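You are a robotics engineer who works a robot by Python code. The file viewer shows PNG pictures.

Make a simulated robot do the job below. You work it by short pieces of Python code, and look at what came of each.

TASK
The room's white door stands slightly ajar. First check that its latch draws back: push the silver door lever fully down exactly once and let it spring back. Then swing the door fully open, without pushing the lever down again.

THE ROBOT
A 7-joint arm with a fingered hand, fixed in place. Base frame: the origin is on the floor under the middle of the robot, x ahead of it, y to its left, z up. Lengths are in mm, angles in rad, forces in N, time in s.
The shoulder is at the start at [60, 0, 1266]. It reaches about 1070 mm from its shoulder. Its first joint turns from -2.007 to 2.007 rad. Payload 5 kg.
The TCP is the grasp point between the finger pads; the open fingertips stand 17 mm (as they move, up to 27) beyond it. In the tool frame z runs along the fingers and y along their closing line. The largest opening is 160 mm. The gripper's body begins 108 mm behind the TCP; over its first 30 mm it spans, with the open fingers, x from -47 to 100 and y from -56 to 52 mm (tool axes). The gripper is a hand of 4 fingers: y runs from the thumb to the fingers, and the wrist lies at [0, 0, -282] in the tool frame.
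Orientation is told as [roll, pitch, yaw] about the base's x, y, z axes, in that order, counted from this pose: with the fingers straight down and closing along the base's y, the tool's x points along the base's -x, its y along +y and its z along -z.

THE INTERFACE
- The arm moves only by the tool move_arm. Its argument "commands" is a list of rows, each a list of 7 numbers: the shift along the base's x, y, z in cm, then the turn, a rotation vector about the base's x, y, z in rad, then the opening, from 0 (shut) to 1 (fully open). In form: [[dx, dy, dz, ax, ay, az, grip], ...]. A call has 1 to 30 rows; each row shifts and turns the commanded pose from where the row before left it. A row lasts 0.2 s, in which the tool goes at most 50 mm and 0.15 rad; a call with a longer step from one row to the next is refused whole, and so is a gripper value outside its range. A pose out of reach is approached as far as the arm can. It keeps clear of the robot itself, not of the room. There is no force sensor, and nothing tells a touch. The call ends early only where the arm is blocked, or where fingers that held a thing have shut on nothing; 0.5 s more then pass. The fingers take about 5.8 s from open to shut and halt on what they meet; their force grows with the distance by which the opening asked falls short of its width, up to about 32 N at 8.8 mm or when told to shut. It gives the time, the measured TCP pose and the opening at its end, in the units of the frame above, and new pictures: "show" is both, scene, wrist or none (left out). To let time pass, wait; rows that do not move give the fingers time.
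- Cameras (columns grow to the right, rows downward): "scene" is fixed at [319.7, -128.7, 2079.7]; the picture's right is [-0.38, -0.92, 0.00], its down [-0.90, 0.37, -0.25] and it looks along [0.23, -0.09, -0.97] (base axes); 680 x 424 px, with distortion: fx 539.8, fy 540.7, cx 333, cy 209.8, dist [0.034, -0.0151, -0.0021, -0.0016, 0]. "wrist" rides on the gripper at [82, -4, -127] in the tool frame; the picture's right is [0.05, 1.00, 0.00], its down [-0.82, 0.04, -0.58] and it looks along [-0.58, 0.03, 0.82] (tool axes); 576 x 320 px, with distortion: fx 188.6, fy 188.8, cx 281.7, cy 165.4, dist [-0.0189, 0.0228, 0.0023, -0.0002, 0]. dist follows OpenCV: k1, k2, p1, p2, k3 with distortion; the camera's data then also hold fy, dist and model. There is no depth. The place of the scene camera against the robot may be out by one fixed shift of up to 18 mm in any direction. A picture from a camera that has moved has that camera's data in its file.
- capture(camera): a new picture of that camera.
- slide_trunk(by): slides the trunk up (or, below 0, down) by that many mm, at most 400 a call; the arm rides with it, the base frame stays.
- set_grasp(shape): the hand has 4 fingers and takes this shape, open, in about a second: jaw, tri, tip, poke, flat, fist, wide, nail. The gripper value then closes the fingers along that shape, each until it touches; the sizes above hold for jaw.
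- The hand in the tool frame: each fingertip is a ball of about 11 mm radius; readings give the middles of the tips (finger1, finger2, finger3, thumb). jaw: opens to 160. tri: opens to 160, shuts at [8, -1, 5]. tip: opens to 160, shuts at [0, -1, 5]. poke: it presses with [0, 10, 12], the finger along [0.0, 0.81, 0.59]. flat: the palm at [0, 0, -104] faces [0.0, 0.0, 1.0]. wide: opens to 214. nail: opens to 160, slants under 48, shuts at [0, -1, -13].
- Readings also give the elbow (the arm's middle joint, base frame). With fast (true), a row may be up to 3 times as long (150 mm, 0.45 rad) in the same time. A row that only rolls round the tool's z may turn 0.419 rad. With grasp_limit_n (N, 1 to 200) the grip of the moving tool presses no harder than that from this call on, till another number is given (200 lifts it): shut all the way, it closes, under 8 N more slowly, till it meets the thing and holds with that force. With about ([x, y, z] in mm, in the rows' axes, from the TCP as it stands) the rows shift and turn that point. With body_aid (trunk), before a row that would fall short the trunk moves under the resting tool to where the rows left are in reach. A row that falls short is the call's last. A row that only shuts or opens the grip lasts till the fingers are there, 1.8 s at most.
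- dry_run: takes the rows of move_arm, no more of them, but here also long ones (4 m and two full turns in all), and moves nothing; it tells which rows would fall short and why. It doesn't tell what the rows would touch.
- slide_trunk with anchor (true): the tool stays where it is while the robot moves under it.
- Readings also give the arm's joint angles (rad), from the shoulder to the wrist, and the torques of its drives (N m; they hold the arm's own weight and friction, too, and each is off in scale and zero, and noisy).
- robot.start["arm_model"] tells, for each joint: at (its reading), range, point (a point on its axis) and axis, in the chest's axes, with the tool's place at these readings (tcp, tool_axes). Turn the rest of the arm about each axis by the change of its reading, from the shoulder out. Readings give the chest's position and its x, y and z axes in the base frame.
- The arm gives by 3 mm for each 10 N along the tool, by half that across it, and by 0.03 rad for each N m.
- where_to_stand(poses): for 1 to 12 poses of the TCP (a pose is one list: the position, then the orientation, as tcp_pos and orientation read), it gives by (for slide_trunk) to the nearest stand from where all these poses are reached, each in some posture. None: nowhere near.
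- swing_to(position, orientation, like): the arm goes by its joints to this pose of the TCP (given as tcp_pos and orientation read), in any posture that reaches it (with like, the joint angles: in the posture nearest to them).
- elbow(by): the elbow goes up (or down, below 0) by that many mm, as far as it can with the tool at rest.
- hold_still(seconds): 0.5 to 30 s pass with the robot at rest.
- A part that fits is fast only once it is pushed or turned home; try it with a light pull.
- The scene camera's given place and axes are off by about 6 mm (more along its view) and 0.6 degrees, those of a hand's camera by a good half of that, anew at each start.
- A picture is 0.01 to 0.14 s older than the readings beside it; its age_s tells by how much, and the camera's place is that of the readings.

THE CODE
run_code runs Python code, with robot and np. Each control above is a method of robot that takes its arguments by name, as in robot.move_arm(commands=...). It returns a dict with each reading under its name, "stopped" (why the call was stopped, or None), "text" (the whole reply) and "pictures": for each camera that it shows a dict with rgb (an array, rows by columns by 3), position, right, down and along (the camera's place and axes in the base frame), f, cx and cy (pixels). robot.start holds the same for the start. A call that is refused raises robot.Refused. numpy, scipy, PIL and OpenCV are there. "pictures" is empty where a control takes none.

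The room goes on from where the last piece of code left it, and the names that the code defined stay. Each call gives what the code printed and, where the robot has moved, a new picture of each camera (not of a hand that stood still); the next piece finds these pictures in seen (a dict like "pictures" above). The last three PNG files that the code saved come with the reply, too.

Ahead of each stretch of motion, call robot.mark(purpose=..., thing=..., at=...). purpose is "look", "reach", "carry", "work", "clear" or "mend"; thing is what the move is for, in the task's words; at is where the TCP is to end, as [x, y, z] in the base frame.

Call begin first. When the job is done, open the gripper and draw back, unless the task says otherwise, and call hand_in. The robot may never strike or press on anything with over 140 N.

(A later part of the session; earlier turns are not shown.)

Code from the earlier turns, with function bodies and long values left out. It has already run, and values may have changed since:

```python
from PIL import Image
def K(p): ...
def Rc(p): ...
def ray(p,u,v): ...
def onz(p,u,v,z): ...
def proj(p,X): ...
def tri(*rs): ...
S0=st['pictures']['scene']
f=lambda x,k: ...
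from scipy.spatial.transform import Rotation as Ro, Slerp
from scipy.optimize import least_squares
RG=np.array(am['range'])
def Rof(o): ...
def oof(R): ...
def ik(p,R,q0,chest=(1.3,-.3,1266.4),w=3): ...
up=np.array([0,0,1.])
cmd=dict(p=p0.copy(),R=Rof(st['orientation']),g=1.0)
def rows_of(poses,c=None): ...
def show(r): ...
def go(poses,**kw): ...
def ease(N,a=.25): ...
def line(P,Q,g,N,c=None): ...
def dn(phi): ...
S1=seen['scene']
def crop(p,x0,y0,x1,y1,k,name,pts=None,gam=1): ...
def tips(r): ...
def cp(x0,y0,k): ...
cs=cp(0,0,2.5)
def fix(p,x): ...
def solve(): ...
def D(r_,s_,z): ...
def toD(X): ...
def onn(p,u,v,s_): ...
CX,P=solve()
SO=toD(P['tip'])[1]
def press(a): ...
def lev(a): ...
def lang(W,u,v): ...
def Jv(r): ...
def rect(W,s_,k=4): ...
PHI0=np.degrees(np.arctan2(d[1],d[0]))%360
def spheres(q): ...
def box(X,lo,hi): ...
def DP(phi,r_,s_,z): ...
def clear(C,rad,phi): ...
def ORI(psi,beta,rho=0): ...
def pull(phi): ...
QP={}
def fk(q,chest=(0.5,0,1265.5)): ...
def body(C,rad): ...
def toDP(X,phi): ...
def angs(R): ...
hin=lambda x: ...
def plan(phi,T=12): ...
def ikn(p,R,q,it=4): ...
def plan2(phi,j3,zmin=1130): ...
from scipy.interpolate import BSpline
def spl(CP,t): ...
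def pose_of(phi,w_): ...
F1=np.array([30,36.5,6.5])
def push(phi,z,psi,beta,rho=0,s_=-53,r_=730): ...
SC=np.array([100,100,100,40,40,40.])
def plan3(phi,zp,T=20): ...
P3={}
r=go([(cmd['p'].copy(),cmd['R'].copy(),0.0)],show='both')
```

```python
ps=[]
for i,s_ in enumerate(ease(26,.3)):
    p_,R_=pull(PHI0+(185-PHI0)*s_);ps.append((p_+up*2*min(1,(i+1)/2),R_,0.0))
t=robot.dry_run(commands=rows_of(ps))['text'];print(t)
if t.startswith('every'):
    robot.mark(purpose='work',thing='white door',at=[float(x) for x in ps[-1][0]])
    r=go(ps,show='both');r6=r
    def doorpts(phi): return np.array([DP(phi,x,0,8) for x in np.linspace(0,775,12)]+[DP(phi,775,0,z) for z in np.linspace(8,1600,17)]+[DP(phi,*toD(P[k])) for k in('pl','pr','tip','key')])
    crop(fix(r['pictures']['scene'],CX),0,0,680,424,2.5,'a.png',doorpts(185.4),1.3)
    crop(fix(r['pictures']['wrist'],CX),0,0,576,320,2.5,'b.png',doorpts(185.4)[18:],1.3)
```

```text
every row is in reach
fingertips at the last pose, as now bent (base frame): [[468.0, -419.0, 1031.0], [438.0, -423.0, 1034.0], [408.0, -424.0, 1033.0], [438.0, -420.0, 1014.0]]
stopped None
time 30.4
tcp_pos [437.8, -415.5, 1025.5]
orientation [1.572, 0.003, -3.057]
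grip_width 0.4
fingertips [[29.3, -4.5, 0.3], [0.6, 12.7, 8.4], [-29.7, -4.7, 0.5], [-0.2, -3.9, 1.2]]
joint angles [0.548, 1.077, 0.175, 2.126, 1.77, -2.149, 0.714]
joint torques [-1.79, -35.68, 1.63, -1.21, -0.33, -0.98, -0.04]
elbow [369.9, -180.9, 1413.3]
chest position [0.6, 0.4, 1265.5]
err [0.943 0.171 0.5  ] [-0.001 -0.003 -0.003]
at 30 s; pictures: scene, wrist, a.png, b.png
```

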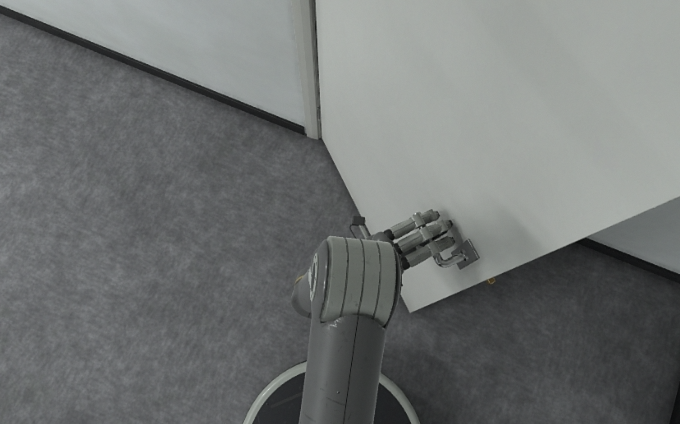

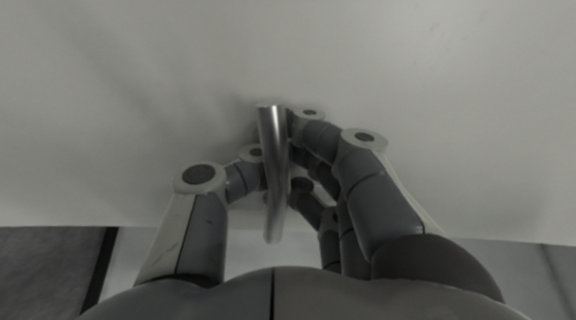

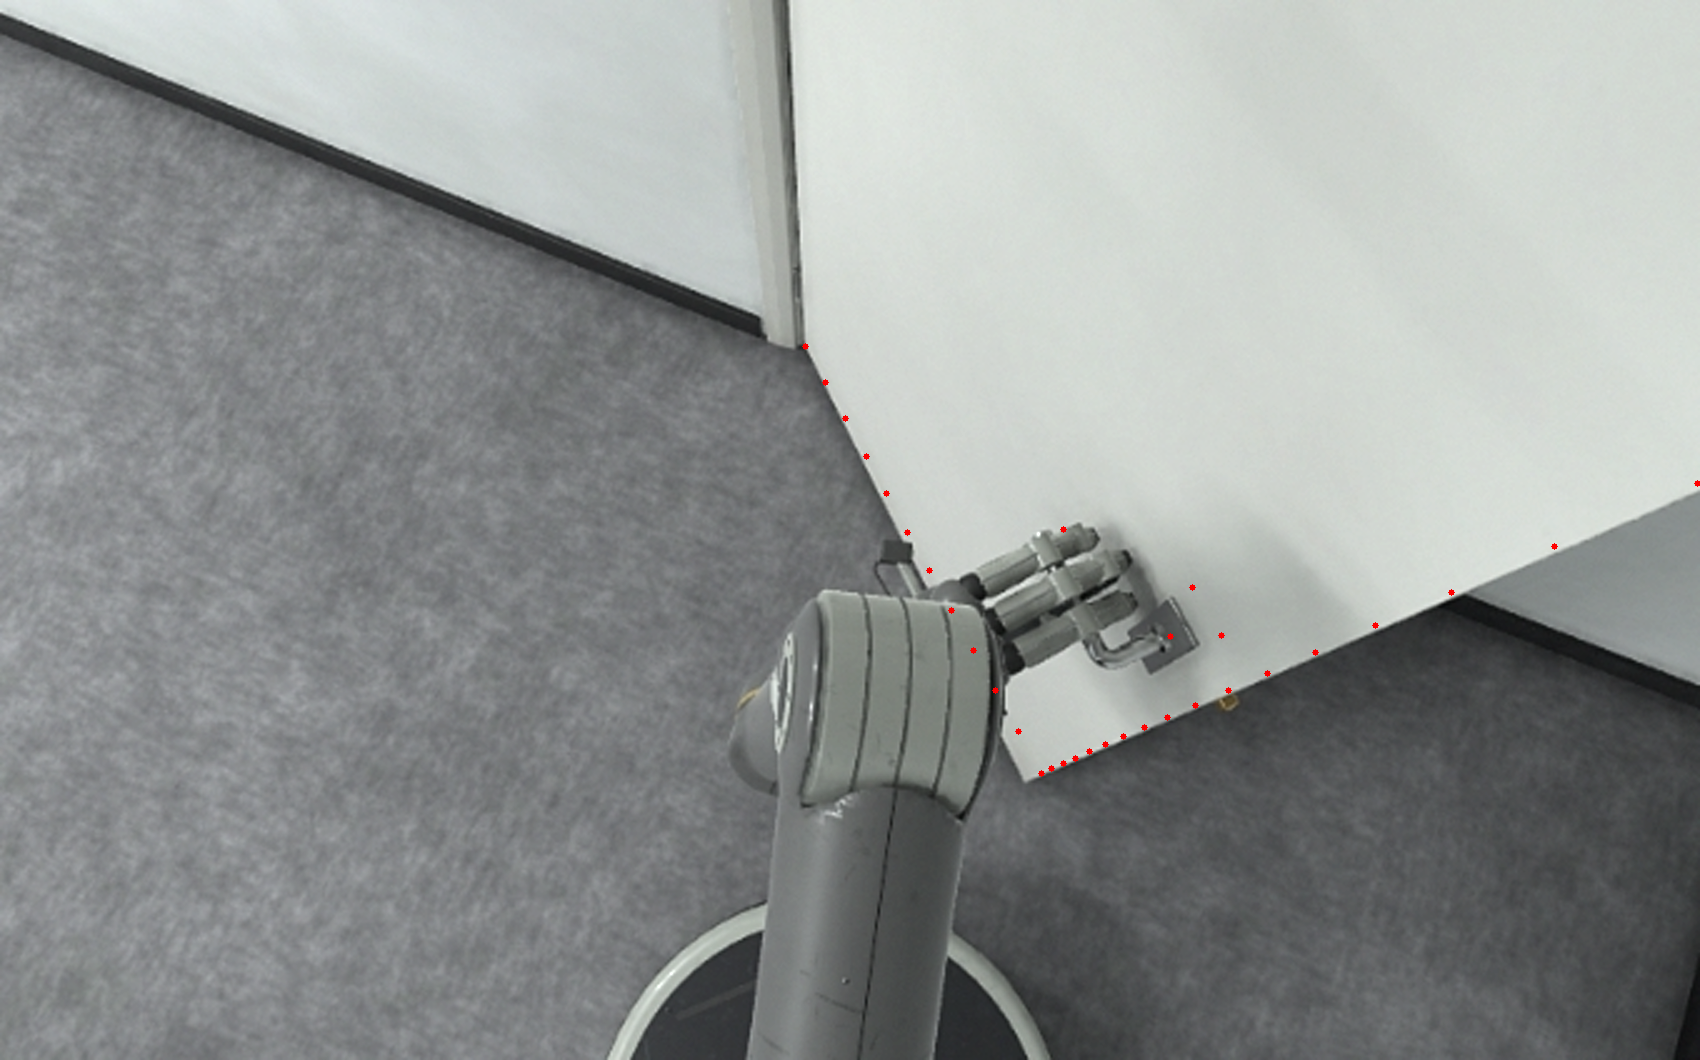

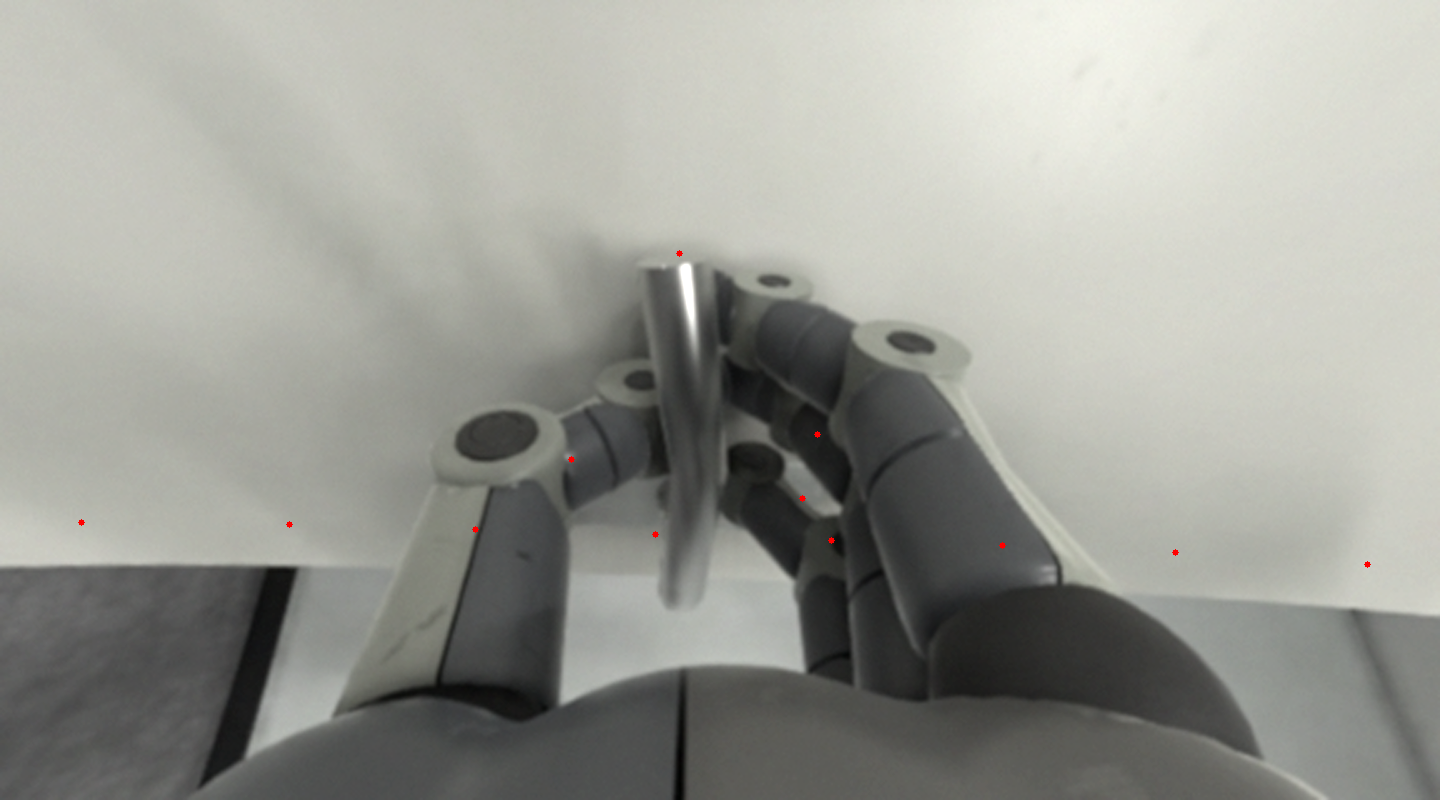

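```python
robot.mark(purpose='clear',thing='silver door lever',at=[float(x) for x in cmd['p']])
r=go([(cmd['p'].copy(),cmd['R'].copy(),0.33)],show='both');r7=r
from scipy.ndimage import map_coordinates,gaussian_filter
def door_angle(S,lo,hi,s_=0,rs=np.linspace(60,770,72)):
    g=gaussian_filter(S['rgb'].astype(float).mean(2),.6);p=fix(S,CX);best=[]
    for phi in np.arange(lo,hi,.05):
        A=proj(p,[DP(phi,x,s_+6,8) for x in rs]);B=proj(p,[DP(phi,x,s_-6,8) for x in rs])
        v=map_coordinates(g,B.T[::-1],order=1)-map_coordinates(g,A.T[::-1],order=1)
        best.append((abs(np.clip(v,-60,60).mean()),phi))
    return max(best)
print(door_angle(S1,208,218),door_angle(r6['pictures']['scene'],178,190),door_angle(r['pictures']['scene'],178,190))
PH1=door_angle(r['pictures']['scene'],178,190)[1]
crop(fix(r['pictures']['scene'],CX),380,180,560,330,7,'a.png',doorpts(PH1),1.3)
crop(fix(r['pictures']['wrist'],CX),0,0,576,320,2.5,'b.png',doorpts(PH1)[18:],1.3)
```

```text
stopped None
time 31.7
tcp_pos [437.8, -415.6, 1025.5]
orientation [1.572, 0.003, -3.057]
grip_width 55.0
fingertips [[30.1, 36.3, 6.7], [0.6, 38.1, 6.0], [-30.3, 37.4, 5.7], [-0.1, -40.1, 3.6]]
joint angles [0.548, 1.077, 0.175, 2.126, 1.77, -2.149, 0.714]
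joint torques [-1.6, -36.23, 1.53, -0.8, -0.33, -1.02, -0.02]
elbow [369.9, -180.9, 1413.3]
chest position [0.6, 0.4, 1265.5]
err [0.943 0.071 0.5  ] [-0.001 -0.003 -0.003]
(np.float64(44.32986690252786), np.float64(213.10000000000116)) (np.float64(38.656205753002304), np.float64(183.60000000000127)) (np.float64(38.41625312292732), np.float64(183.60000000000127))
at 32 s; pictures: scene, wrist, a.png, b.png
```

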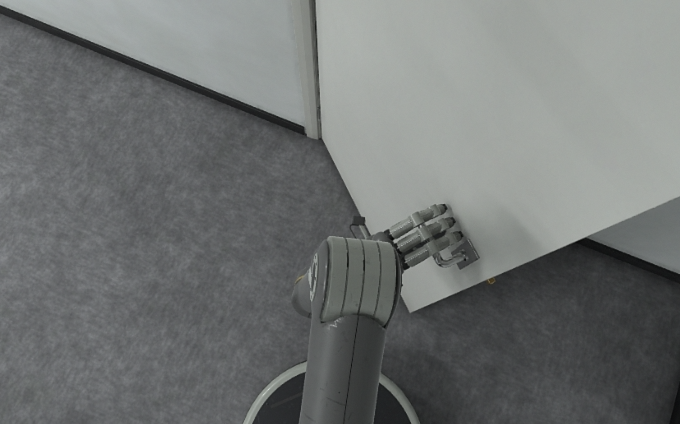

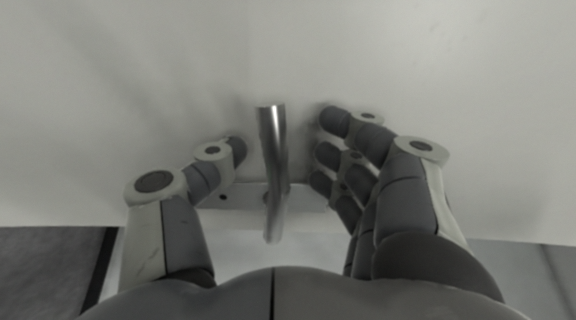

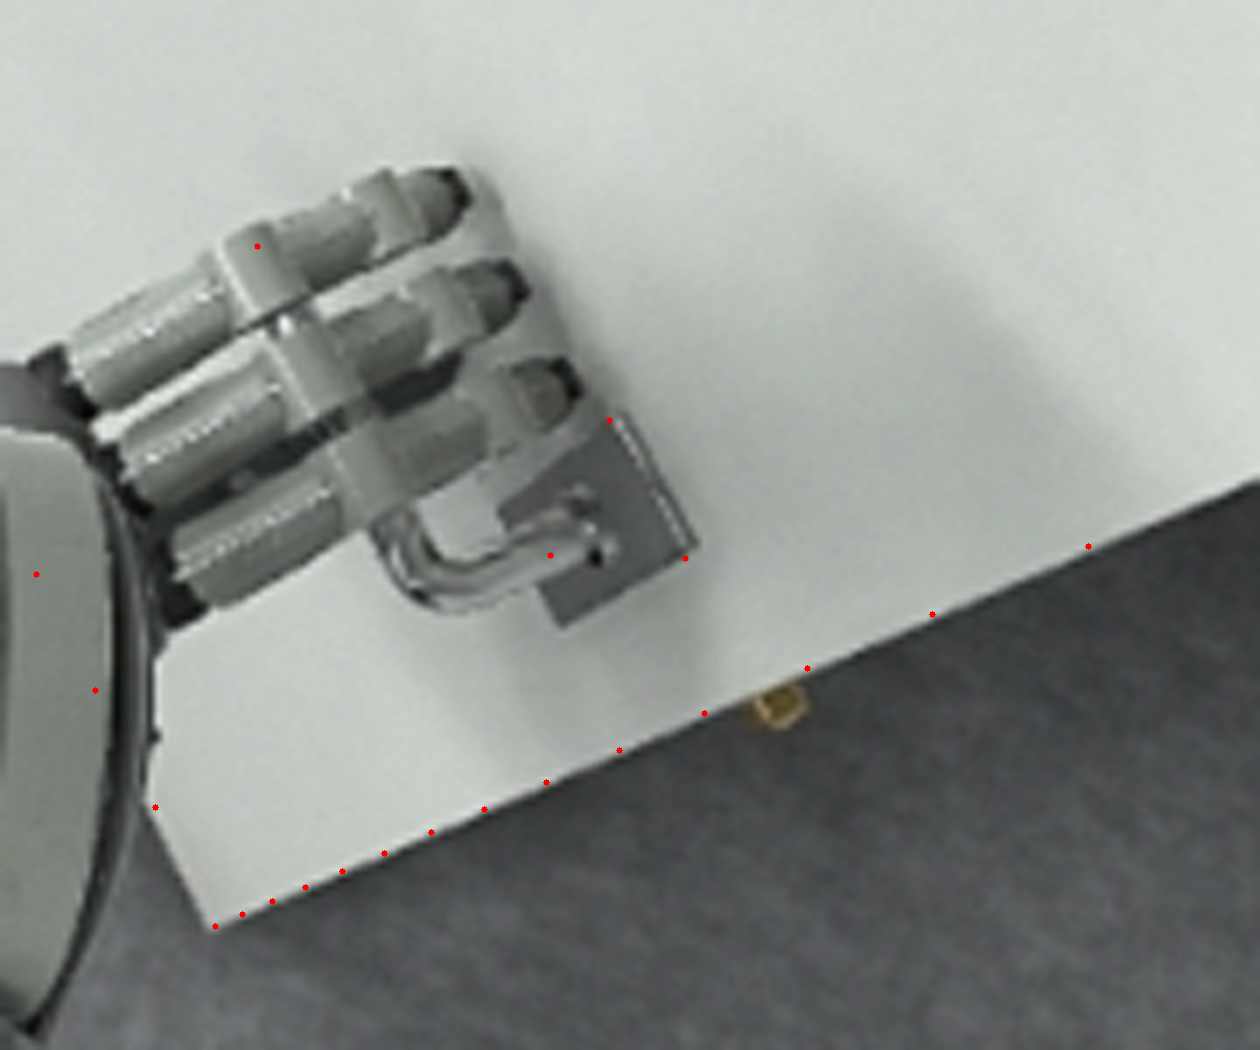

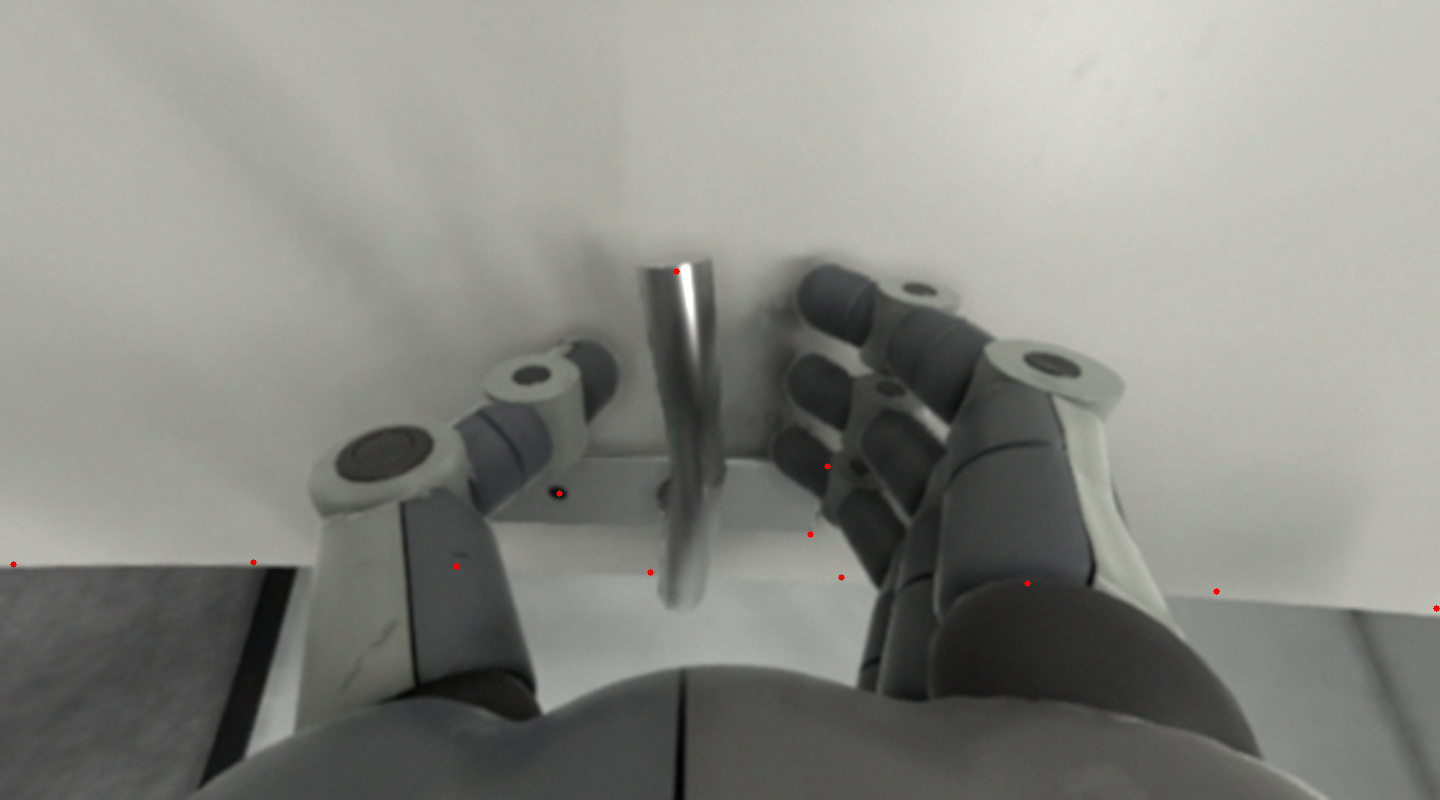

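```python
qn=np.array(r7['joint angles']);zp=880;T=22
w0=np.r_[toDP(cmd['p'],PH1),angs(cmd['R'])];w1=w0+[0,95,-2,0,0,0];print(w0)
AE=np.array([48,18,6.])
def paths(x):
    CP=np.vstack([w0,w1,x.reshape(4,6)*SC]);q=qn;Q=[];ph=[]
    for w_ in spl(CP,np.linspace(0,1,T+1)[1:]): q=ikn(*pose_of(PH1,w_),q,2);Q.append(q);ph.append(PH1)
    for s_ in np.linspace(0,1,10):
        a_=PH1+(130-PH1)*s_;an=CP[-1,3:]+(AE-CP[-1,3:])*s_
        q=ikn(*push(a_,zp,*an),q,2);Q.append(q);ph.append(a_)
    return CP,np.array(Q),ph
def res(x):
    CP,Q,ph=paths(x);o=[];Ps=[fk(qn)[0]]
    for i,q in enumerate(Q):
        C,rad,p,R=spheres(q);Ps.append(p);c=clear(C,rad,ph[i])
        m=np.r_[[36]*3,[44]*3,[60]*5,[100]*10]*(.1 if i<2 else 1)
        if i>=T: m=np.r_[[-5]*3,[8]*3,[38]*5,[100]*10]
        o+=[hin(m-c)/6,hin(70-body(C,rad)[:13])/15,hin(RG[:,0]+[.2,.2,.3,.3,.4,.55,.4]-q)*10,hin(q-RG[:,1]+.15)*10,[hin(q[5]+.6)*10]]
        if i==T-1: e=toDP(C[0],PH1);o.append((e-[730,-88,zp])/3)
    o+=[np.diff(np.vstack([qn,Q]),axis=0).ravel()*2,np.diff(np.array(Ps),axis=0).ravel()/45,CP[:,5]/40,np.diff(CP[:,3:],axis=0).ravel()/100]
    return np.concatenate(o)
s=least_squares(res,P3[185,880][0][:24],max_nfev=60);CP,Q,ph=paths(s.x);print(s.cost);print(CP.round())
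tt=np.linspace(0,1,400);Wp=spl(CP,tt);PP=[pose_of(PH1,w_) for w_ in Wp]
L=np.r_[0,np.cumsum([np.hypot(np.linalg.norm(b[0]-a_[0]),300*Ro.from_matrix(b[1]@a_[1].T).magnitude()) for a_,b in zip(PP,PP[1:])])]
ps=[(*pose_of(PH1,w_),.33) for w_ in spl(CP,np.interp(ease(30,.12)*L[-1],L,tt))]
q=qn
for (p_,R_,g_),row in zip(ps,rows_of(ps)):
    q=ikn(p_,R_,q);C,rad,p,R=spheres(q);c=clear(C,rad,PH1);print(toDP(p,PH1).round(),angs(R).round(),q.round(2),c.min().round(),c[6:11].min().round(),c[11:].min().round(),body(C,rad)[:13].min().round(),round(np.linalg.norm(row[:3]),1),round(np.linalg.norm(row[3:6]),3))
print(robot.dry_run(commands=rows_of(ps))['text'])
```

```text
[ 649.613   22.115 1025.     -85.       0.       0.   ]
22.40337387896758
[[ 650.   22. 1025.  -85.    0.    0.]
 [ 650.  117. 1023.  -85.    0.    0.]
 [ 748.  191. 1039. -122.   31.    3.]
 [ 911.    1.  787.  -91.   53.    3.]
 [ 817. -120.  863.  -26.   10.   20.]
 [ 753. -106.  841.    6.   23.   19.]]
[ 650.   28. 1025.] [-85.   0.   0.] [ 0.54  1.08  0.18  2.14  1.78 -2.16  0.72] 6.0 36.0 188.0 216.0 0.6 0.0
[ 651.   44. 1025.] [-85.   0.   0.] [ 0.5   1.07  0.18  2.15  1.84 -2.17  0.75] 6.0 52.0 204.0 211.0 1.7 0.008
[ 655.   70. 1025.] [-87.   2.   0.] [ 0.46  1.06  0.21  2.18  1.92 -2.17  0.77] 7.0 78.0 221.0 206.0 2.6 0.033
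[ 665.   99. 1024.] [-90.   5.   0.] [ 0.44  1.03  0.26  2.2   2.02 -2.14  0.76] 27.0 107.0 234.0 205.0 3.1 0.08
[ 679.  121. 1023.] [-94.   9.   1.] [ 0.45  0.99  0.32  2.23  2.1  -2.09  0.72] 39.0 126.0 235.0 208.0 2.6 0.104
[ 696.  134. 1019.] [-99.  13.   1.] [ 0.49  0.95  0.39  2.25  2.14 -2.02  0.68] 45.0 137.0 229.0 208.0 2.2 0.113
[ 715.  142. 1013.] [-103.   19.    2.] [ 0.56  0.92  0.45  2.27  2.16 -1.95  0.65] 46.0 139.0 216.0 198.0 2.1 0.114
[ 736.  143. 1003.] [-106.   24.    2.] [ 0.64  0.89  0.5   2.31  2.13 -1.86  0.61] 41.0 135.0 197.0 187.0 2.4 0.109
[759. 139. 987.] [-108.   29.    2.] [ 0.75  0.88  0.53  2.35  2.06 -1.78  0.58] 36.0 123.0 174.0 176.0 2.8 0.096
[781. 128. 966.] [-108.   33.    3.] [ 0.86  0.89  0.55  2.4   1.93 -1.7   0.56] 41.0 107.0 148.0 166.0 3.3 0.079
[802. 112. 943.] [-107.   37.    3.] [ 0.97  0.92  0.53  2.43  1.76 -1.63  0.54] 49.0 92.0 125.0 149.0 3.5 0.067
[821.  94. 919.] [-104.   40.    3.] [ 1.07  0.96  0.5   2.46  1.57 -1.59  0.52] 52.0 75.0 108.0 131.0 3.5 0.066
[836.  73. 897.] [-100.   41.    4.] [ 1.16  1.    0.45  2.46  1.36 -1.56  0.49] 44.0 62.0 100.0 117.0 3.4 0.072
[848.  51. 877.] [-94.  42.   5.] [ 1.24  1.04  0.39  2.45  1.16 -1.55  0.46] 41.0 58.0 98.0 106.0 3.2 0.084
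[856.  29. 861.] [-88.  41.   6.] [ 1.3   1.08  0.32  2.43  0.95 -1.54  0.44] 44.0 64.0 103.0 98.0 2.8 0.096
[860.   8. 850.] [-82.  40.   7.] [ 1.35  1.12  0.25  2.4   0.75 -1.53  0.42] 45.0 74.0 113.0 95.0 2.4 0.108
[860. -11. 843.] [-75.  37.   8.] [ 1.4   1.15  0.19  2.36  0.55 -1.54  0.42] 44.0 79.0 125.0 95.0 2.1 0.116
[858. -29. 841.] [-68.  34.  10.] [ 1.43  1.17  0.13  2.32  0.35 -1.54  0.44] 40.0 75.0 137.0 101.0 1.8 0.12
[853. -45. 840.] [-61.  31.  11.] [ 1.46  1.19  0.08  2.26  0.16 -1.55  0.47] 38.0 72.0 149.0 112.0 1.7 0.123
[847. -59. 841.] [-54.  28.  13.] [ 1.48  1.21  0.03  2.19 -0.02 -1.54  0.51] 37.0 72.0 158.0 130.0 1.6 0.124
[839. -72. 842.] [-46.  26.  14.] [ 1.5   1.23 -0.02  2.11 -0.2  -1.54  0.57] 37.0 72.0 165.0 153.0 1.5 0.125
[830. -83. 844.] [-39.  23.  15.] [ 1.51  1.25 -0.05  2.02 -0.37 -1.54  0.65] 37.0 72.0 170.0 182.0 1.4 0.126
[820. -92. 846.] [-32.  21.  16.] [ 1.51  1.27 -0.08  1.92 -0.53 -1.54  0.74] 39.0 73.0 171.0 215.0 1.4 0.127
[808. -99. 847.] [-24.  20.  17.] [ 1.5   1.3  -0.11  1.81 -0.67 -1.55  0.84] 40.0 75.0 170.0 250.0 1.4 0.127
[ 796. -104.  848.] [-17.  19.  18.] [ 1.49  1.32 -0.13  1.7  -0.8  -1.56  0.94] 40.0 76.0 165.0 277.0 1.3 0.127
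[ 783. -107.  847.] [-9. 19. 19.] [ 1.47  1.35 -0.15  1.59 -0.92 -1.58  1.04] 40.0 71.0 157.0 301.0 1.3 0.127
[ 770. -108.  846.] [-2. 21. 19.] [ 1.44  1.37 -0.17  1.48 -1.02 -1.6   1.14] 39.0 66.0 145.0 323.0 1.3 0.123
[ 760. -107.  843.] [ 3. 22. 19.] [ 1.41  1.39 -0.18  1.41 -1.09 -1.62  1.19] 38.0 62.0 134.0 338.0 1.0 0.088
[ 755. -106.  842.] [ 5. 23. 19.] [ 1.39  1.4  -0.19  1.37 -1.12 -1.63  1.22] 36.0 59.0 128.0 346.0 0.6 0.053
[ 753. -106.  841.] [ 6. 23. 19.] [ 1.39  1.4  -0.2   1.35 -1.13 -1.63  1.23] 35.0 58.0 125.0 348.0 0.2 0.018
every row is in reach
fingertips at the last pose, as now bent (base frame): [[364.0, -531.0, 881.0], [363.0, -560.0, 872.0], [362.0, -588.0, 862.0], [330.0, -538.0, 806.0]]
at 32 s; pictures: scene, wrist
```

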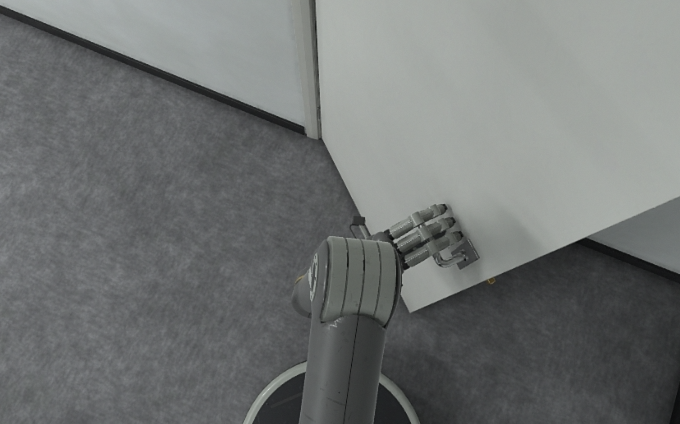

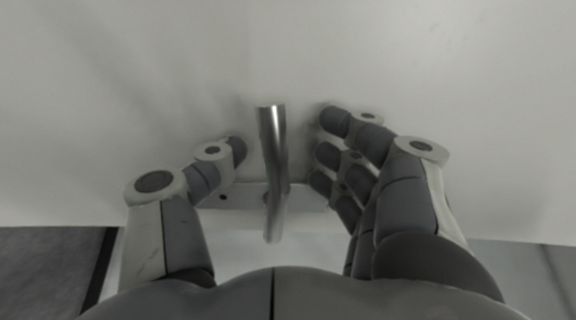

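```python
robot.mark(purpose='reach',thing='white door',at=[float(x) for x in ps[-1][0]])
r=go(ps,show='both');r8=r
print(door_angle(r['pictures']['scene'],178,190))
crop(fix(r['pictures']['wrist'],CX),0,0,576,320,2.5,'b.png',[DP(PH1,776,s_,z) for s_ in(0,-42) for z in range(750,1100,50)],1.3)
crop(fix(r['pictures']['scene'],CX),380,200,680,424,5,'a.png',doorpts(PH1),1.3)
```

```text
stopped None
time 38.2
tcp_pos [343.1, -549.3, 841.3]
orientation [1.147, 0.309, -1.596]
grip_width 54.3
fingertips [[30.1, 36.3, 6.7], [-0.3, 36.8, 5.6], [-30.3, 37.4, 5.7], [-0.1, -40.1, 3.6]]
joint angles [1.389, 1.4, -0.194, 1.349, -1.136, -1.628, 1.236]
joint torques [-1.89, -43.28, 0.4, -6.89, 0.59, -0.8, -0.01]
elbow [121.3, -383.2, 1291.6]
chest position [0.3, -1.1, 1265.5]
err [1.158 0.276 0.182] [ 0.001 -0.003  0.001]
(np.float64(60.0), np.float64(183.40000000000123))
at 38 s; pictures: scene, wrist, b.png, a.png
```

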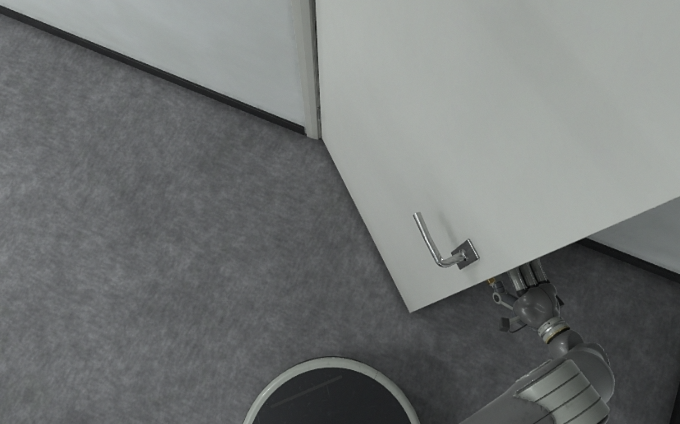

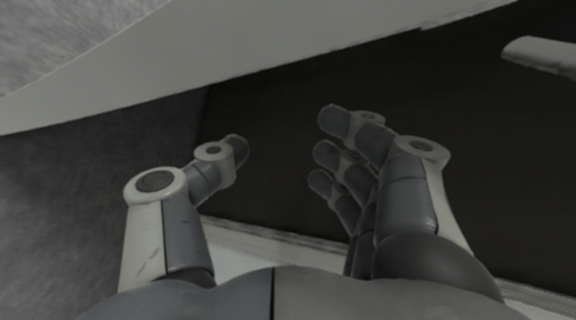

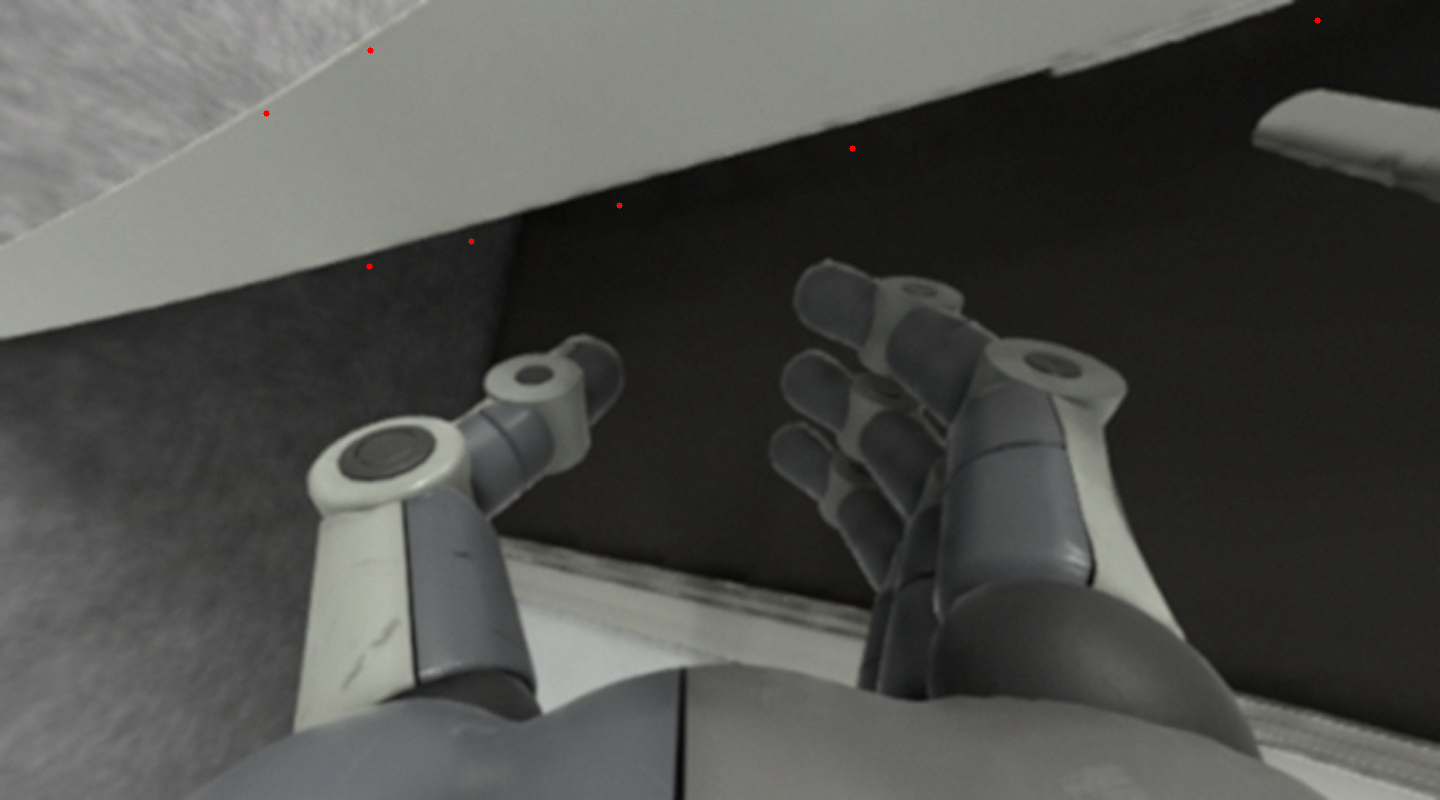

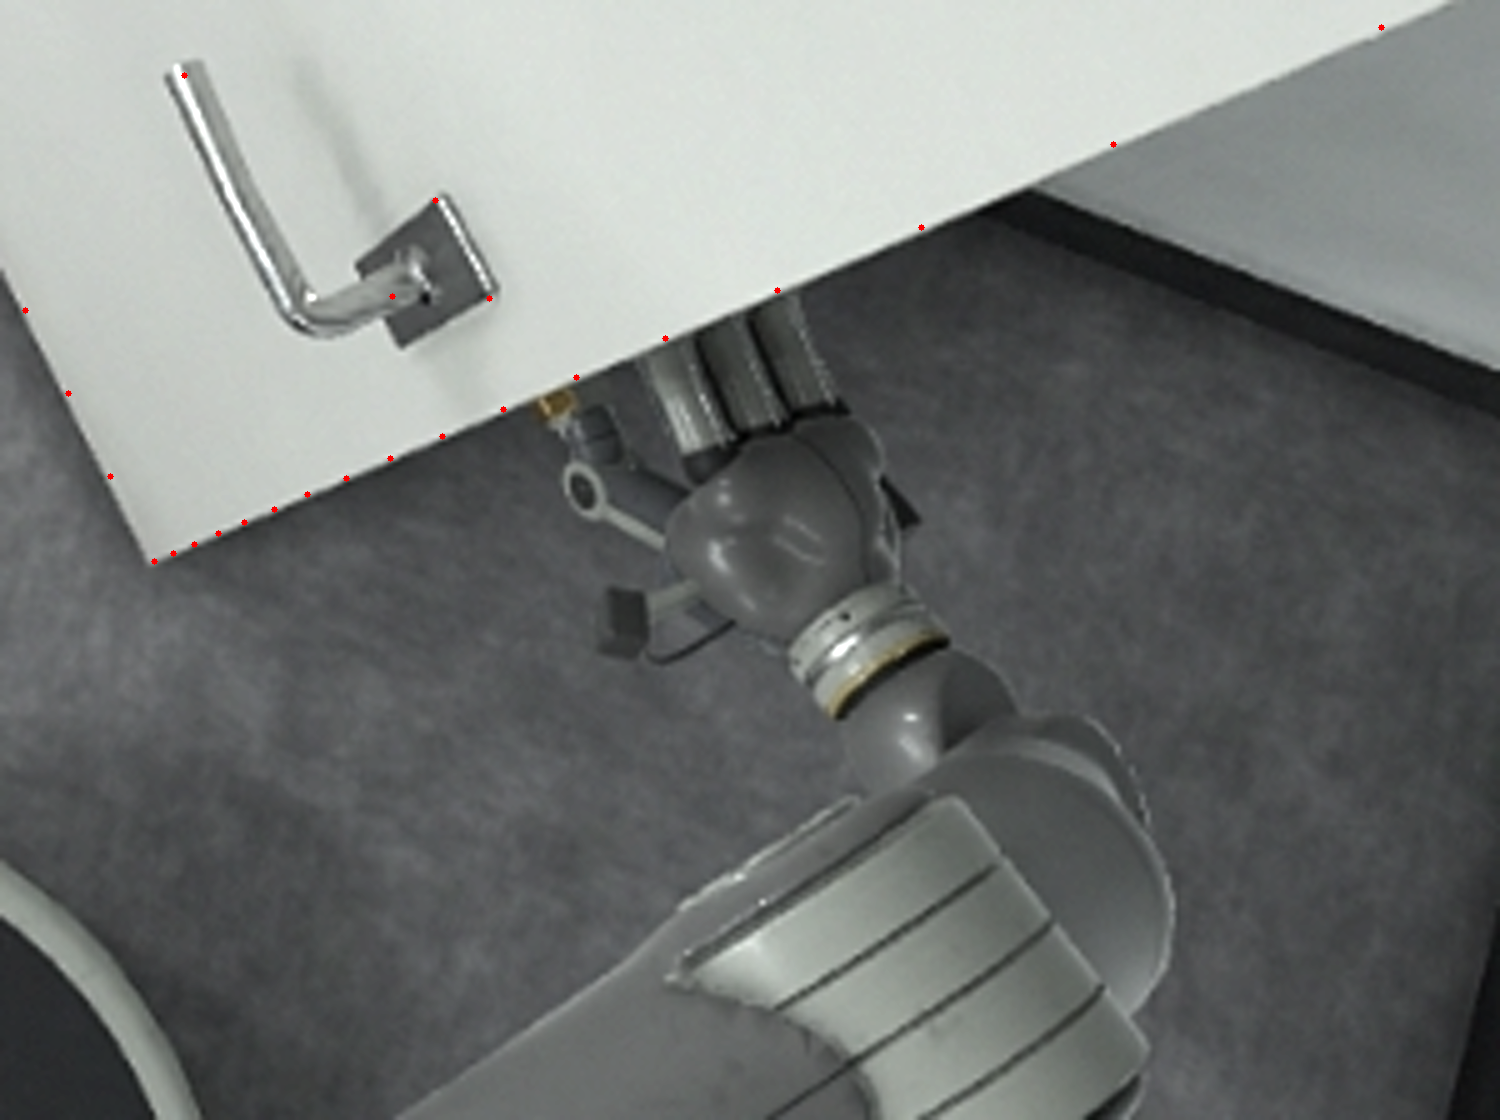

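```python
A0=angs(cmd['R']);e0=toDP(cmd['p']+cmd['R']@F1,PH1);PE=PH1+np.degrees((-50-e0[1])/734);e1=toDP(cmd['p']+cmd['R']@F1,PE);print(e0,PE,e1)
def pushpose(phi):
    s_=min(1,(PE-phi)/(PE-130));h=min(1,(PE-phi)/2.5)
    return (*push(phi,e1[2],*(A0+(AE-A0)*s_),s_=e1[1],r_=e1[0]+(718-e1[0])*h),.33)
steps=np.r_[5,9,9,8,6,6,8,11,14,17,19,[20]*7,np.linspace(19,1.5,12)]
phs=PE-np.degrees(np.cumsum(steps)/724);ps=[pushpose(x) for x in phs];print(phs[-1])
q=np.array(r8['joint angles'])
for x in list(phs[2::3])+list(range(154,100,-4)):
    q=ikn(*pushpose(x)[:2],q);C,rad,p,R=spheres(q);c=clear(C,rad,min(x,PH1));print(round(x),q.round(2),c[:6].round(),c[6:11].min().round(),c[11:].min().round(),body(C,rad)[:13].min().round())
t=robot.dry_run(commands=rows_of(ps))['text'];print(t)
print(robot.dry_run(commands=rows_of([pushpose(x) for x in np.linspace(PE-2.5,105,30)]))['text'])
if t.startswith('every'):
    robot.mark(purpose='work',thing='white door',at=[float(x) for x in ps[-1][0]])
    r=go(ps,show='both');r9=r;PC=phs[-1]
```

```text
[730.075 -88.221 879.322] 186.5835472112238 [733.932 -49.887 879.322]
156.90686583359138
185 [ 1.37  1.38 -0.19  1.42 -1.13 -1.63  1.18] [12. 69. 16. 20. 77. 23.] 40.0 118.0 338.0
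183 [ 1.36  1.37 -0.19  1.47 -1.13 -1.63  1.13] [-3. 54.  3.  6. 63. 15.] 31.0 113.0 329.0
181 [ 1.34  1.35 -0.2   1.55 -1.13 -1.65  1.06] [-3. 55.  6.  8. 65. 18.] 34.0 104.0 310.0
176 [ 1.31  1.32 -0.21  1.68 -1.13 -1.67  0.94] [-3. 54. 12. 11. 68. 24.] 40.0 90.0 265.0
171 [ 1.27  1.31 -0.21  1.8  -1.12 -1.68  0.81] [-3. 52. 17. 15. 69. 33.] 47.0 84.0 221.0
167 [ 1.21  1.3  -0.21  1.91 -1.11 -1.67  0.68] [-3. 48. 21. 18. 69. 42.] 56.0 101.0 182.0
163 [ 1.15  1.3  -0.19  1.99 -1.09 -1.66  0.58] [-3. 44. 24. 20. 67. 50.] 63.0 110.0 155.0
160 [ 1.11  1.31 -0.18  2.04 -1.07 -1.65  0.5 ] [-3. 41. 26. 21. 65. 56.] 69.0 124.0 140.0
158 [ 1.07  1.31 -0.16  2.07 -1.06 -1.63  0.46] [-3. 38. 26. 22. 64. 60.] 72.0 134.0 133.0
157 [ 1.06  1.31 -0.15  2.08 -1.05 -1.63  0.45] [-3. 37. 27. 23. 63. 61.] 73.0 139.0 131.0
154 [ 1.01  1.32 -0.12  2.12 -1.02 -1.61  0.39] [-3. 33. 28. 24. 60. 65.] 79.0 158.0 126.0
150 [ 0.94  1.32 -0.07  2.15 -0.98 -1.58  0.31] [-3. 27. 28. 25. 55. 70.] 85.0 175.0 125.0
146 [ 0.86  1.33 -0.01  2.16 -0.93 -1.54  0.26] [-3. 20. 27. 26. 49. 73.] 90.0 177.0 121.0
142 [ 0.77  1.33  0.05  2.15 -0.89 -1.49  0.22] [-3. 13. 26. 27. 43. 74.] 90.0 180.0 128.0
138 [ 0.69  1.33  0.11  2.12 -0.85 -1.44  0.21] [-3.  6. 24. 27. 36. 74.] 91.0 183.0 145.0
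134 [ 0.6   1.33  0.16  2.06 -0.83 -1.38  0.21] [-3. -2. 21. 27. 28. 72.] 90.0 183.0 173.0
130 [ 0.52  1.34  0.2   1.97 -0.84 -1.32  0.24] [-3. -9. 18. 27. 20. 68.] 85.0 179.0 209.0
126 [ 0.45  1.35  0.25  1.9  -0.79 -1.25  0.25] [ -3. -13.  16.  26.  15.  66.] 81.0 176.0 238.0
122 [ 0.38  1.36  0.29  1.81 -0.76 -1.18  0.28] [ -3. -17.  14.  25.  11.  63.] 77.0 173.0 273.0
118 [ 0.31  1.38  0.31  1.69 -0.76 -1.11  0.32] [ -3. -21.  12.  24.   6.  60.] 72.0 169.0 302.0
114 [ 0.24  1.41  0.33  1.55 -0.78 -1.03  0.38] [ -3. -25.  10.  23.   1.  57.] 67.0 167.0 332.0
110 [ 0.18  1.46  0.33  1.38 -0.84 -0.95  0.48] [ -3. -29.   8.  22.  -4.  54.] 61.0 165.0 363.0
106 [ 0.11  1.52  0.32  1.17 -0.93 -0.88  0.61] [ -3. -31.   5.  20. -10.  50.] 55.0 164.0 394.0
102 [ 0.03  1.61  0.29  0.89 -1.06 -0.81  0.82] [ -3. -28.   3.  19. -15.  45.] 47.0 165.0 425.0
every row is in reach
fingertips at the last pose, as now bent (base frame): [[405.0, -159.0, 881.0], [417.0, -186.0, 875.0], [428.0, -213.0, 869.0], [384.0, -185.0, 805.0]]
every row is in reach
fingertips at the last pose, as now bent (base frame): [[851.0, 291.0, 881.0], [872.0, 271.0, 878.0], [894.0, 250.0, 875.0], [849.0, 257.0, 806.0]]
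stopped None
time 44.5
tcp_pos [398.1, -188.2, 843.5]
orientation [1.202, 0.201, -1.157]
grip_width 54.3
fingertips [[30.1, 36.3, 6.7], [-0.3, 36.8, 5.6], [-30.3, 37.4, 5.7], [-0.1, -40.1, 3.6]]
joint angles [1.058, 1.309, -0.155, 2.084, -1.047, -1.63, 0.447]
joint torques [-1.98, -34.28, 1.02, 4.48, -0.85, -1.23, -0.09]
elbow [244.5, -339.5, 1326.3]
chest position [-0.6, 0.3, 1265.7]
err [ 1.701 -0.392  1.304] [-0.002  0.003 -0.001]
at 45 s; pictures: scene, wrist
```

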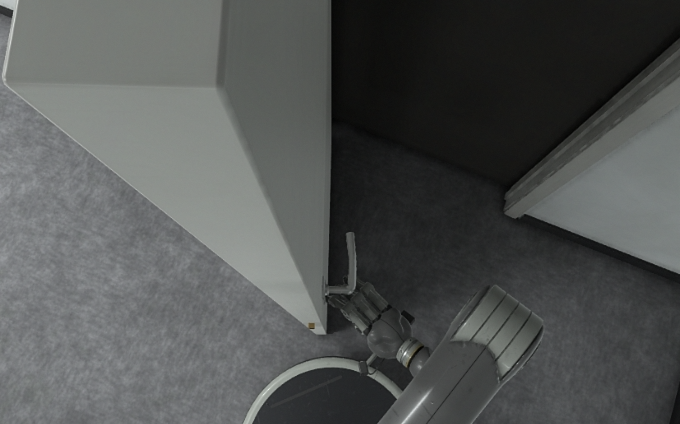

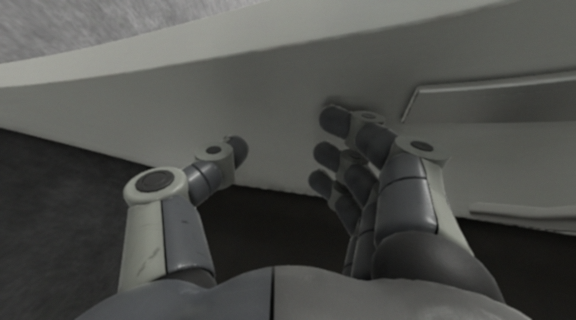

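```python
a_=onz(fix(S0,CX),*cs(0,35),0);b_=onz(fix(S0,CX),*cs(1690,706),0);PW=np.degrees(np.arctan2(*(b_-a_)[[1,0]]))%360;print('wall',PW)
print('door',door_angle(r9['pictures']['scene'],150,162,s_=-39),PC)
FT=np.array([[30,36.5,6.5],[0,36.5,6.5],[-30,36.5,6.5]])
def pushpose2(phi):
    s_=min(1,(PE-phi)/(PE-130));an=A0+(AE-A0)*s_
    an[0]=min(an[0],phi-90)
    p_,R_=push(phi,e1[2],*an,s_=e1[1],r_=718);n_=dn(phi)[1]
    x=FT@R_.T@n_;return p_-n_*(x.max()-x[0]),R_,.33
def lag(r,phi): return float((cmd['p']-np.array(r['tcp_pos']))@dn(phi)[1])
ps=[pushpose2(PC+(147-PC)*s_) for s_ in ease(14,.4)]
robot.mark(purpose='work',thing='white door',at=[float(x) for x in pushpose2(135)[0]])
r=go(ps,show='scene');PC=147;print('lag',lag(r,PC),door_angle(r['pictures']['scene'],135,155,s_=-39))
import io,contextlib
H2=[]
while PC>130 and not r['stopped'] and lag(r,PC)<3:
    ps=[pushpose2(PC-1.6*s_) for s_ in (.33,.7,1)];PC-=1.6
    with contextlib.redirect_stdout(io.StringIO()): r=go(ps,show='scene')
    H2.append((PC,r));print(round(PC,1),'lag',round(lag(r,PC),1),r['joint torques'],r['fingertips'][:3],r['stopped'])
    if max(abs(np.array(r['fingertips'][:3])-FT).ravel())>4: break
for x,h in H2: print(round(x,1),door_angle(h['pictures']['scene'],x-6,x+4,s_=-39))
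```

```text
wall 224.96308681610466
door (np.float64(55.05539501758203), np.float64(156.40000000000146)) 156.90686583359138
stopped None
time 47.8
tcp_pos [453.0, -75.3, 843.2]
orientation [1.225, 0.164, -1.01]
grip_width 54.0
fingertips [[30.9, 37.3, 6.9], [-0.3, 36.8, 5.6], [-30.3, 37.4, 5.7], [-0.1, -40.1, 3.6]]
joint angles [0.874, 1.33, -0.031, 2.157, -0.942, -1.552, 0.276]
joint torques [-1.66, -32.89, 2.47, 5.75, -0.9, -1.4, -0.01]
elbow [309.0, -293.7, 1321.7]
chest position [0.3, -0.4, 1266.6]
err [ 0.903 -0.329  0.476] [ 0.    -0.001  0.001]
lag -0.21540350219204 (np.float64(46.64642492577624), np.float64(146.4500000000026))
145.4 lag -1.5 [-1.58, -32.02, 2.53, 5.08, -0.98, -1.27, -0.08] [[30.9, 37.3, 6.9], [-0.3, 36.8, 5.6], [-30.3, 37.4, 5.7]] None
143.8 lag -1.1 [-1.95, -32.44, 2.96, 5.26, -0.96, -1.24, -0.03] [[30.9, 37.3, 6.9], [-0.3, 36.8, 5.6], [-30.3, 37.4, 5.7]] None
142.2 lag -1.1 [-1.75, -32.58, 3.17, 5.7, -0.94, -1.28, -0.09] [[30.9, 37.3, 6.9], [-0.3, 36.8, 5.6], [-30.3, 37.4, 5.7]] None
140.6 lag -0.7 [-1.45, -33.63, 2.85, 5.46, -1.01, -1.28, -0.04] [[30.9, 37.3, 6.9], [-0.3, 36.8, 5.6], [-30.3, 37.4, 5.7]] None
139.0 lag -0.6 [-1.94, -32.54, 3.62, 5.2, -0.87, -1.26, -0.08] [[30.9, 37.3, 6.9], [-0.3, 36.8, 5.6], [-30.3, 37.4, 5.7]] None
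137.4 lag -0.3 [-1.85, -33.48, 4.03, 4.79, -0.89, -1.28, -0.05] [[30.9, 37.3, 6.9], [-0.3, 36.8, 5.6], [-30.3, 37.4, 5.7]] None
135.8 lag -0.1 [-1.71, -33.66, 4.27, 3.95, -0.94, -1.23, 0.02] [[30.9, 37.3, 6.9], [-0.3, 36.8, 5.6], [-30.3, 37.4, 5.7]] None
134.2 lag -0.7 [-1.76, -34.06, 4.54, 3.58, -0.82, -1.3, -0.06] [[29.9, 37.4, 6.0], [-0.3, 36.8, 5.6], [-30.3, 37.4, 5.7]] None
132.6 lag -0.0 [-2.04, -34.19, 4.66, 3.26, -0.88, -1.23, -0.06] [[29.9, 37.4, 6.0], [-0.3, 36.8, 5.6], [-30.3, 37.4, 5.7]] None
131.0 lag -2.3 [-1.29, -34.38, 4.63, 3.93, -0.95, -1.34, -0.06] [[29.9, 37.4, 6.0], [-0.3, 36.8, 5.6], [-30.3, 37.4, 5.7]] None
129.4 lag -0.8 [-1.97, -34.34, 5.21, 3.68, -1.05, -1.29, -0.04] [[29.9, 37.4, 6.0], [-0.3, 36.8, 5.6], [-30.3, 37.4, 5.7]] None
145.4 (np.float64(45.97256463660748), np.float64(144.90000000000126))
143.8 (np.float64(46.550613603948705), np.float64(143.0500000000012))
142.2 (np.float64(46.18312298100326), np.float64(141.4500000000012))
140.6 (np.float64(47.61900004443232), np.float64(140.05000000000126))
139.0 (np.float64(48.26647729882836), np.float64(138.25000000000122))
137.4 (np.float64(41.27308539482031), np.float64(136.9500000000013))
135.8 (np.float64(44.59819435452439), np.float64(135.4000000000013))
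134.2 (np.float64(44.29232952004615), np.float64(133.65000000000128))
132.6 (np.float64(42.212708720395035), np.float64(132.04999999999973))
131.0 (np.float64(40.64183916910857), np.float64(130.59999999999974))
129.4 (np.float64(40.59889266363762), np.float64(128.89999999999975))
at 59 s; pictures: scene, wrist
```

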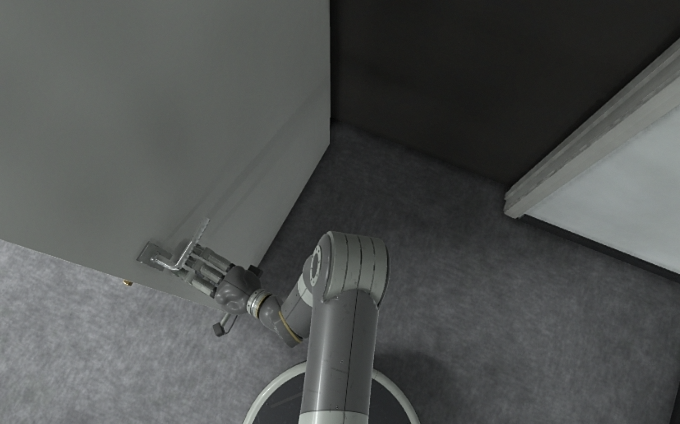

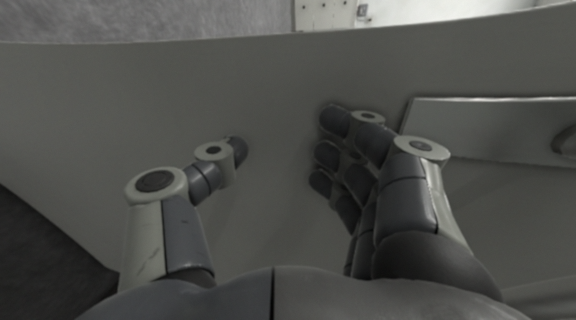

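```python
t=robot.dry_run(commands=rows_of([pushpose2(x) for x in np.linspace(PC-1,106,16)]))['text'];print(t)
robot.mark(purpose='work',thing='white door',at=[float(x) for x in pushpose2(120)[0]])
H3=[]
while t.startswith('every') and PC>108 and not r['stopped'] and lag(r,PC)<2:
    ps=[pushpose2(PC-1.6*s_) for s_ in (.33,.7,1)];PC-=1.6
    with contextlib.redirect_stdout(io.StringIO()): r=go(ps,show='scene')
    H3.append((PC,r));print(round(PC,1),'lag',round(lag(r,PC),1),r['joint torques'],r['fingertips'][:3],r['stopped'])
    if max(abs(np.array(r['fingertips'][:3])-FT).ravel())>3: break
for x,h in H3: print(round(x,1),door_angle(h['pictures']['scene'],x-4,x+4,s_=-39))
```

```text
every row is in reach
fingertips at the last pose, as now bent (base frame): [[839.0, 287.0, 880.0], [846.0, 258.0, 877.0], [853.0, 229.0, 874.0], [819.0, 259.0, 804.0]]
127.8 lag 0.5 [-2.07, -34.15, 5.94, 3.16, -1.03, -1.31, -0.09] [[29.9, 37.4, 6.0], [-0.3, 36.8, 5.6], [-30.3, 37.4, 5.7]] None
126.2 lag -1.1 [-1.67, -35.01, 6.06, 3.17, -1.22, -1.4, 0.01] [[29.9, 37.4, 6.0], [-0.3, 36.8, 5.6], [-30.3, 37.4, 5.7]] None
124.6 lag 5.6 [-3.79, -34.57, 9.26, 0.04, -1.57, -1.23, -0.02] [[30.6, 34.4, 5.7], [0.5, 35.9, 5.7], [-30.3, 37.4, 5.7]] None
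127.8 (np.float64(40.35535294097436), np.float64(127.29999999999987))
126.2 (np.float64(40.74187434103552), np.float64(125.54999999999988))
124.6 (np.float64(42.35243786047071), np.float64(125.04999999999983))
at 62 s; pictures: scene, wrist
```

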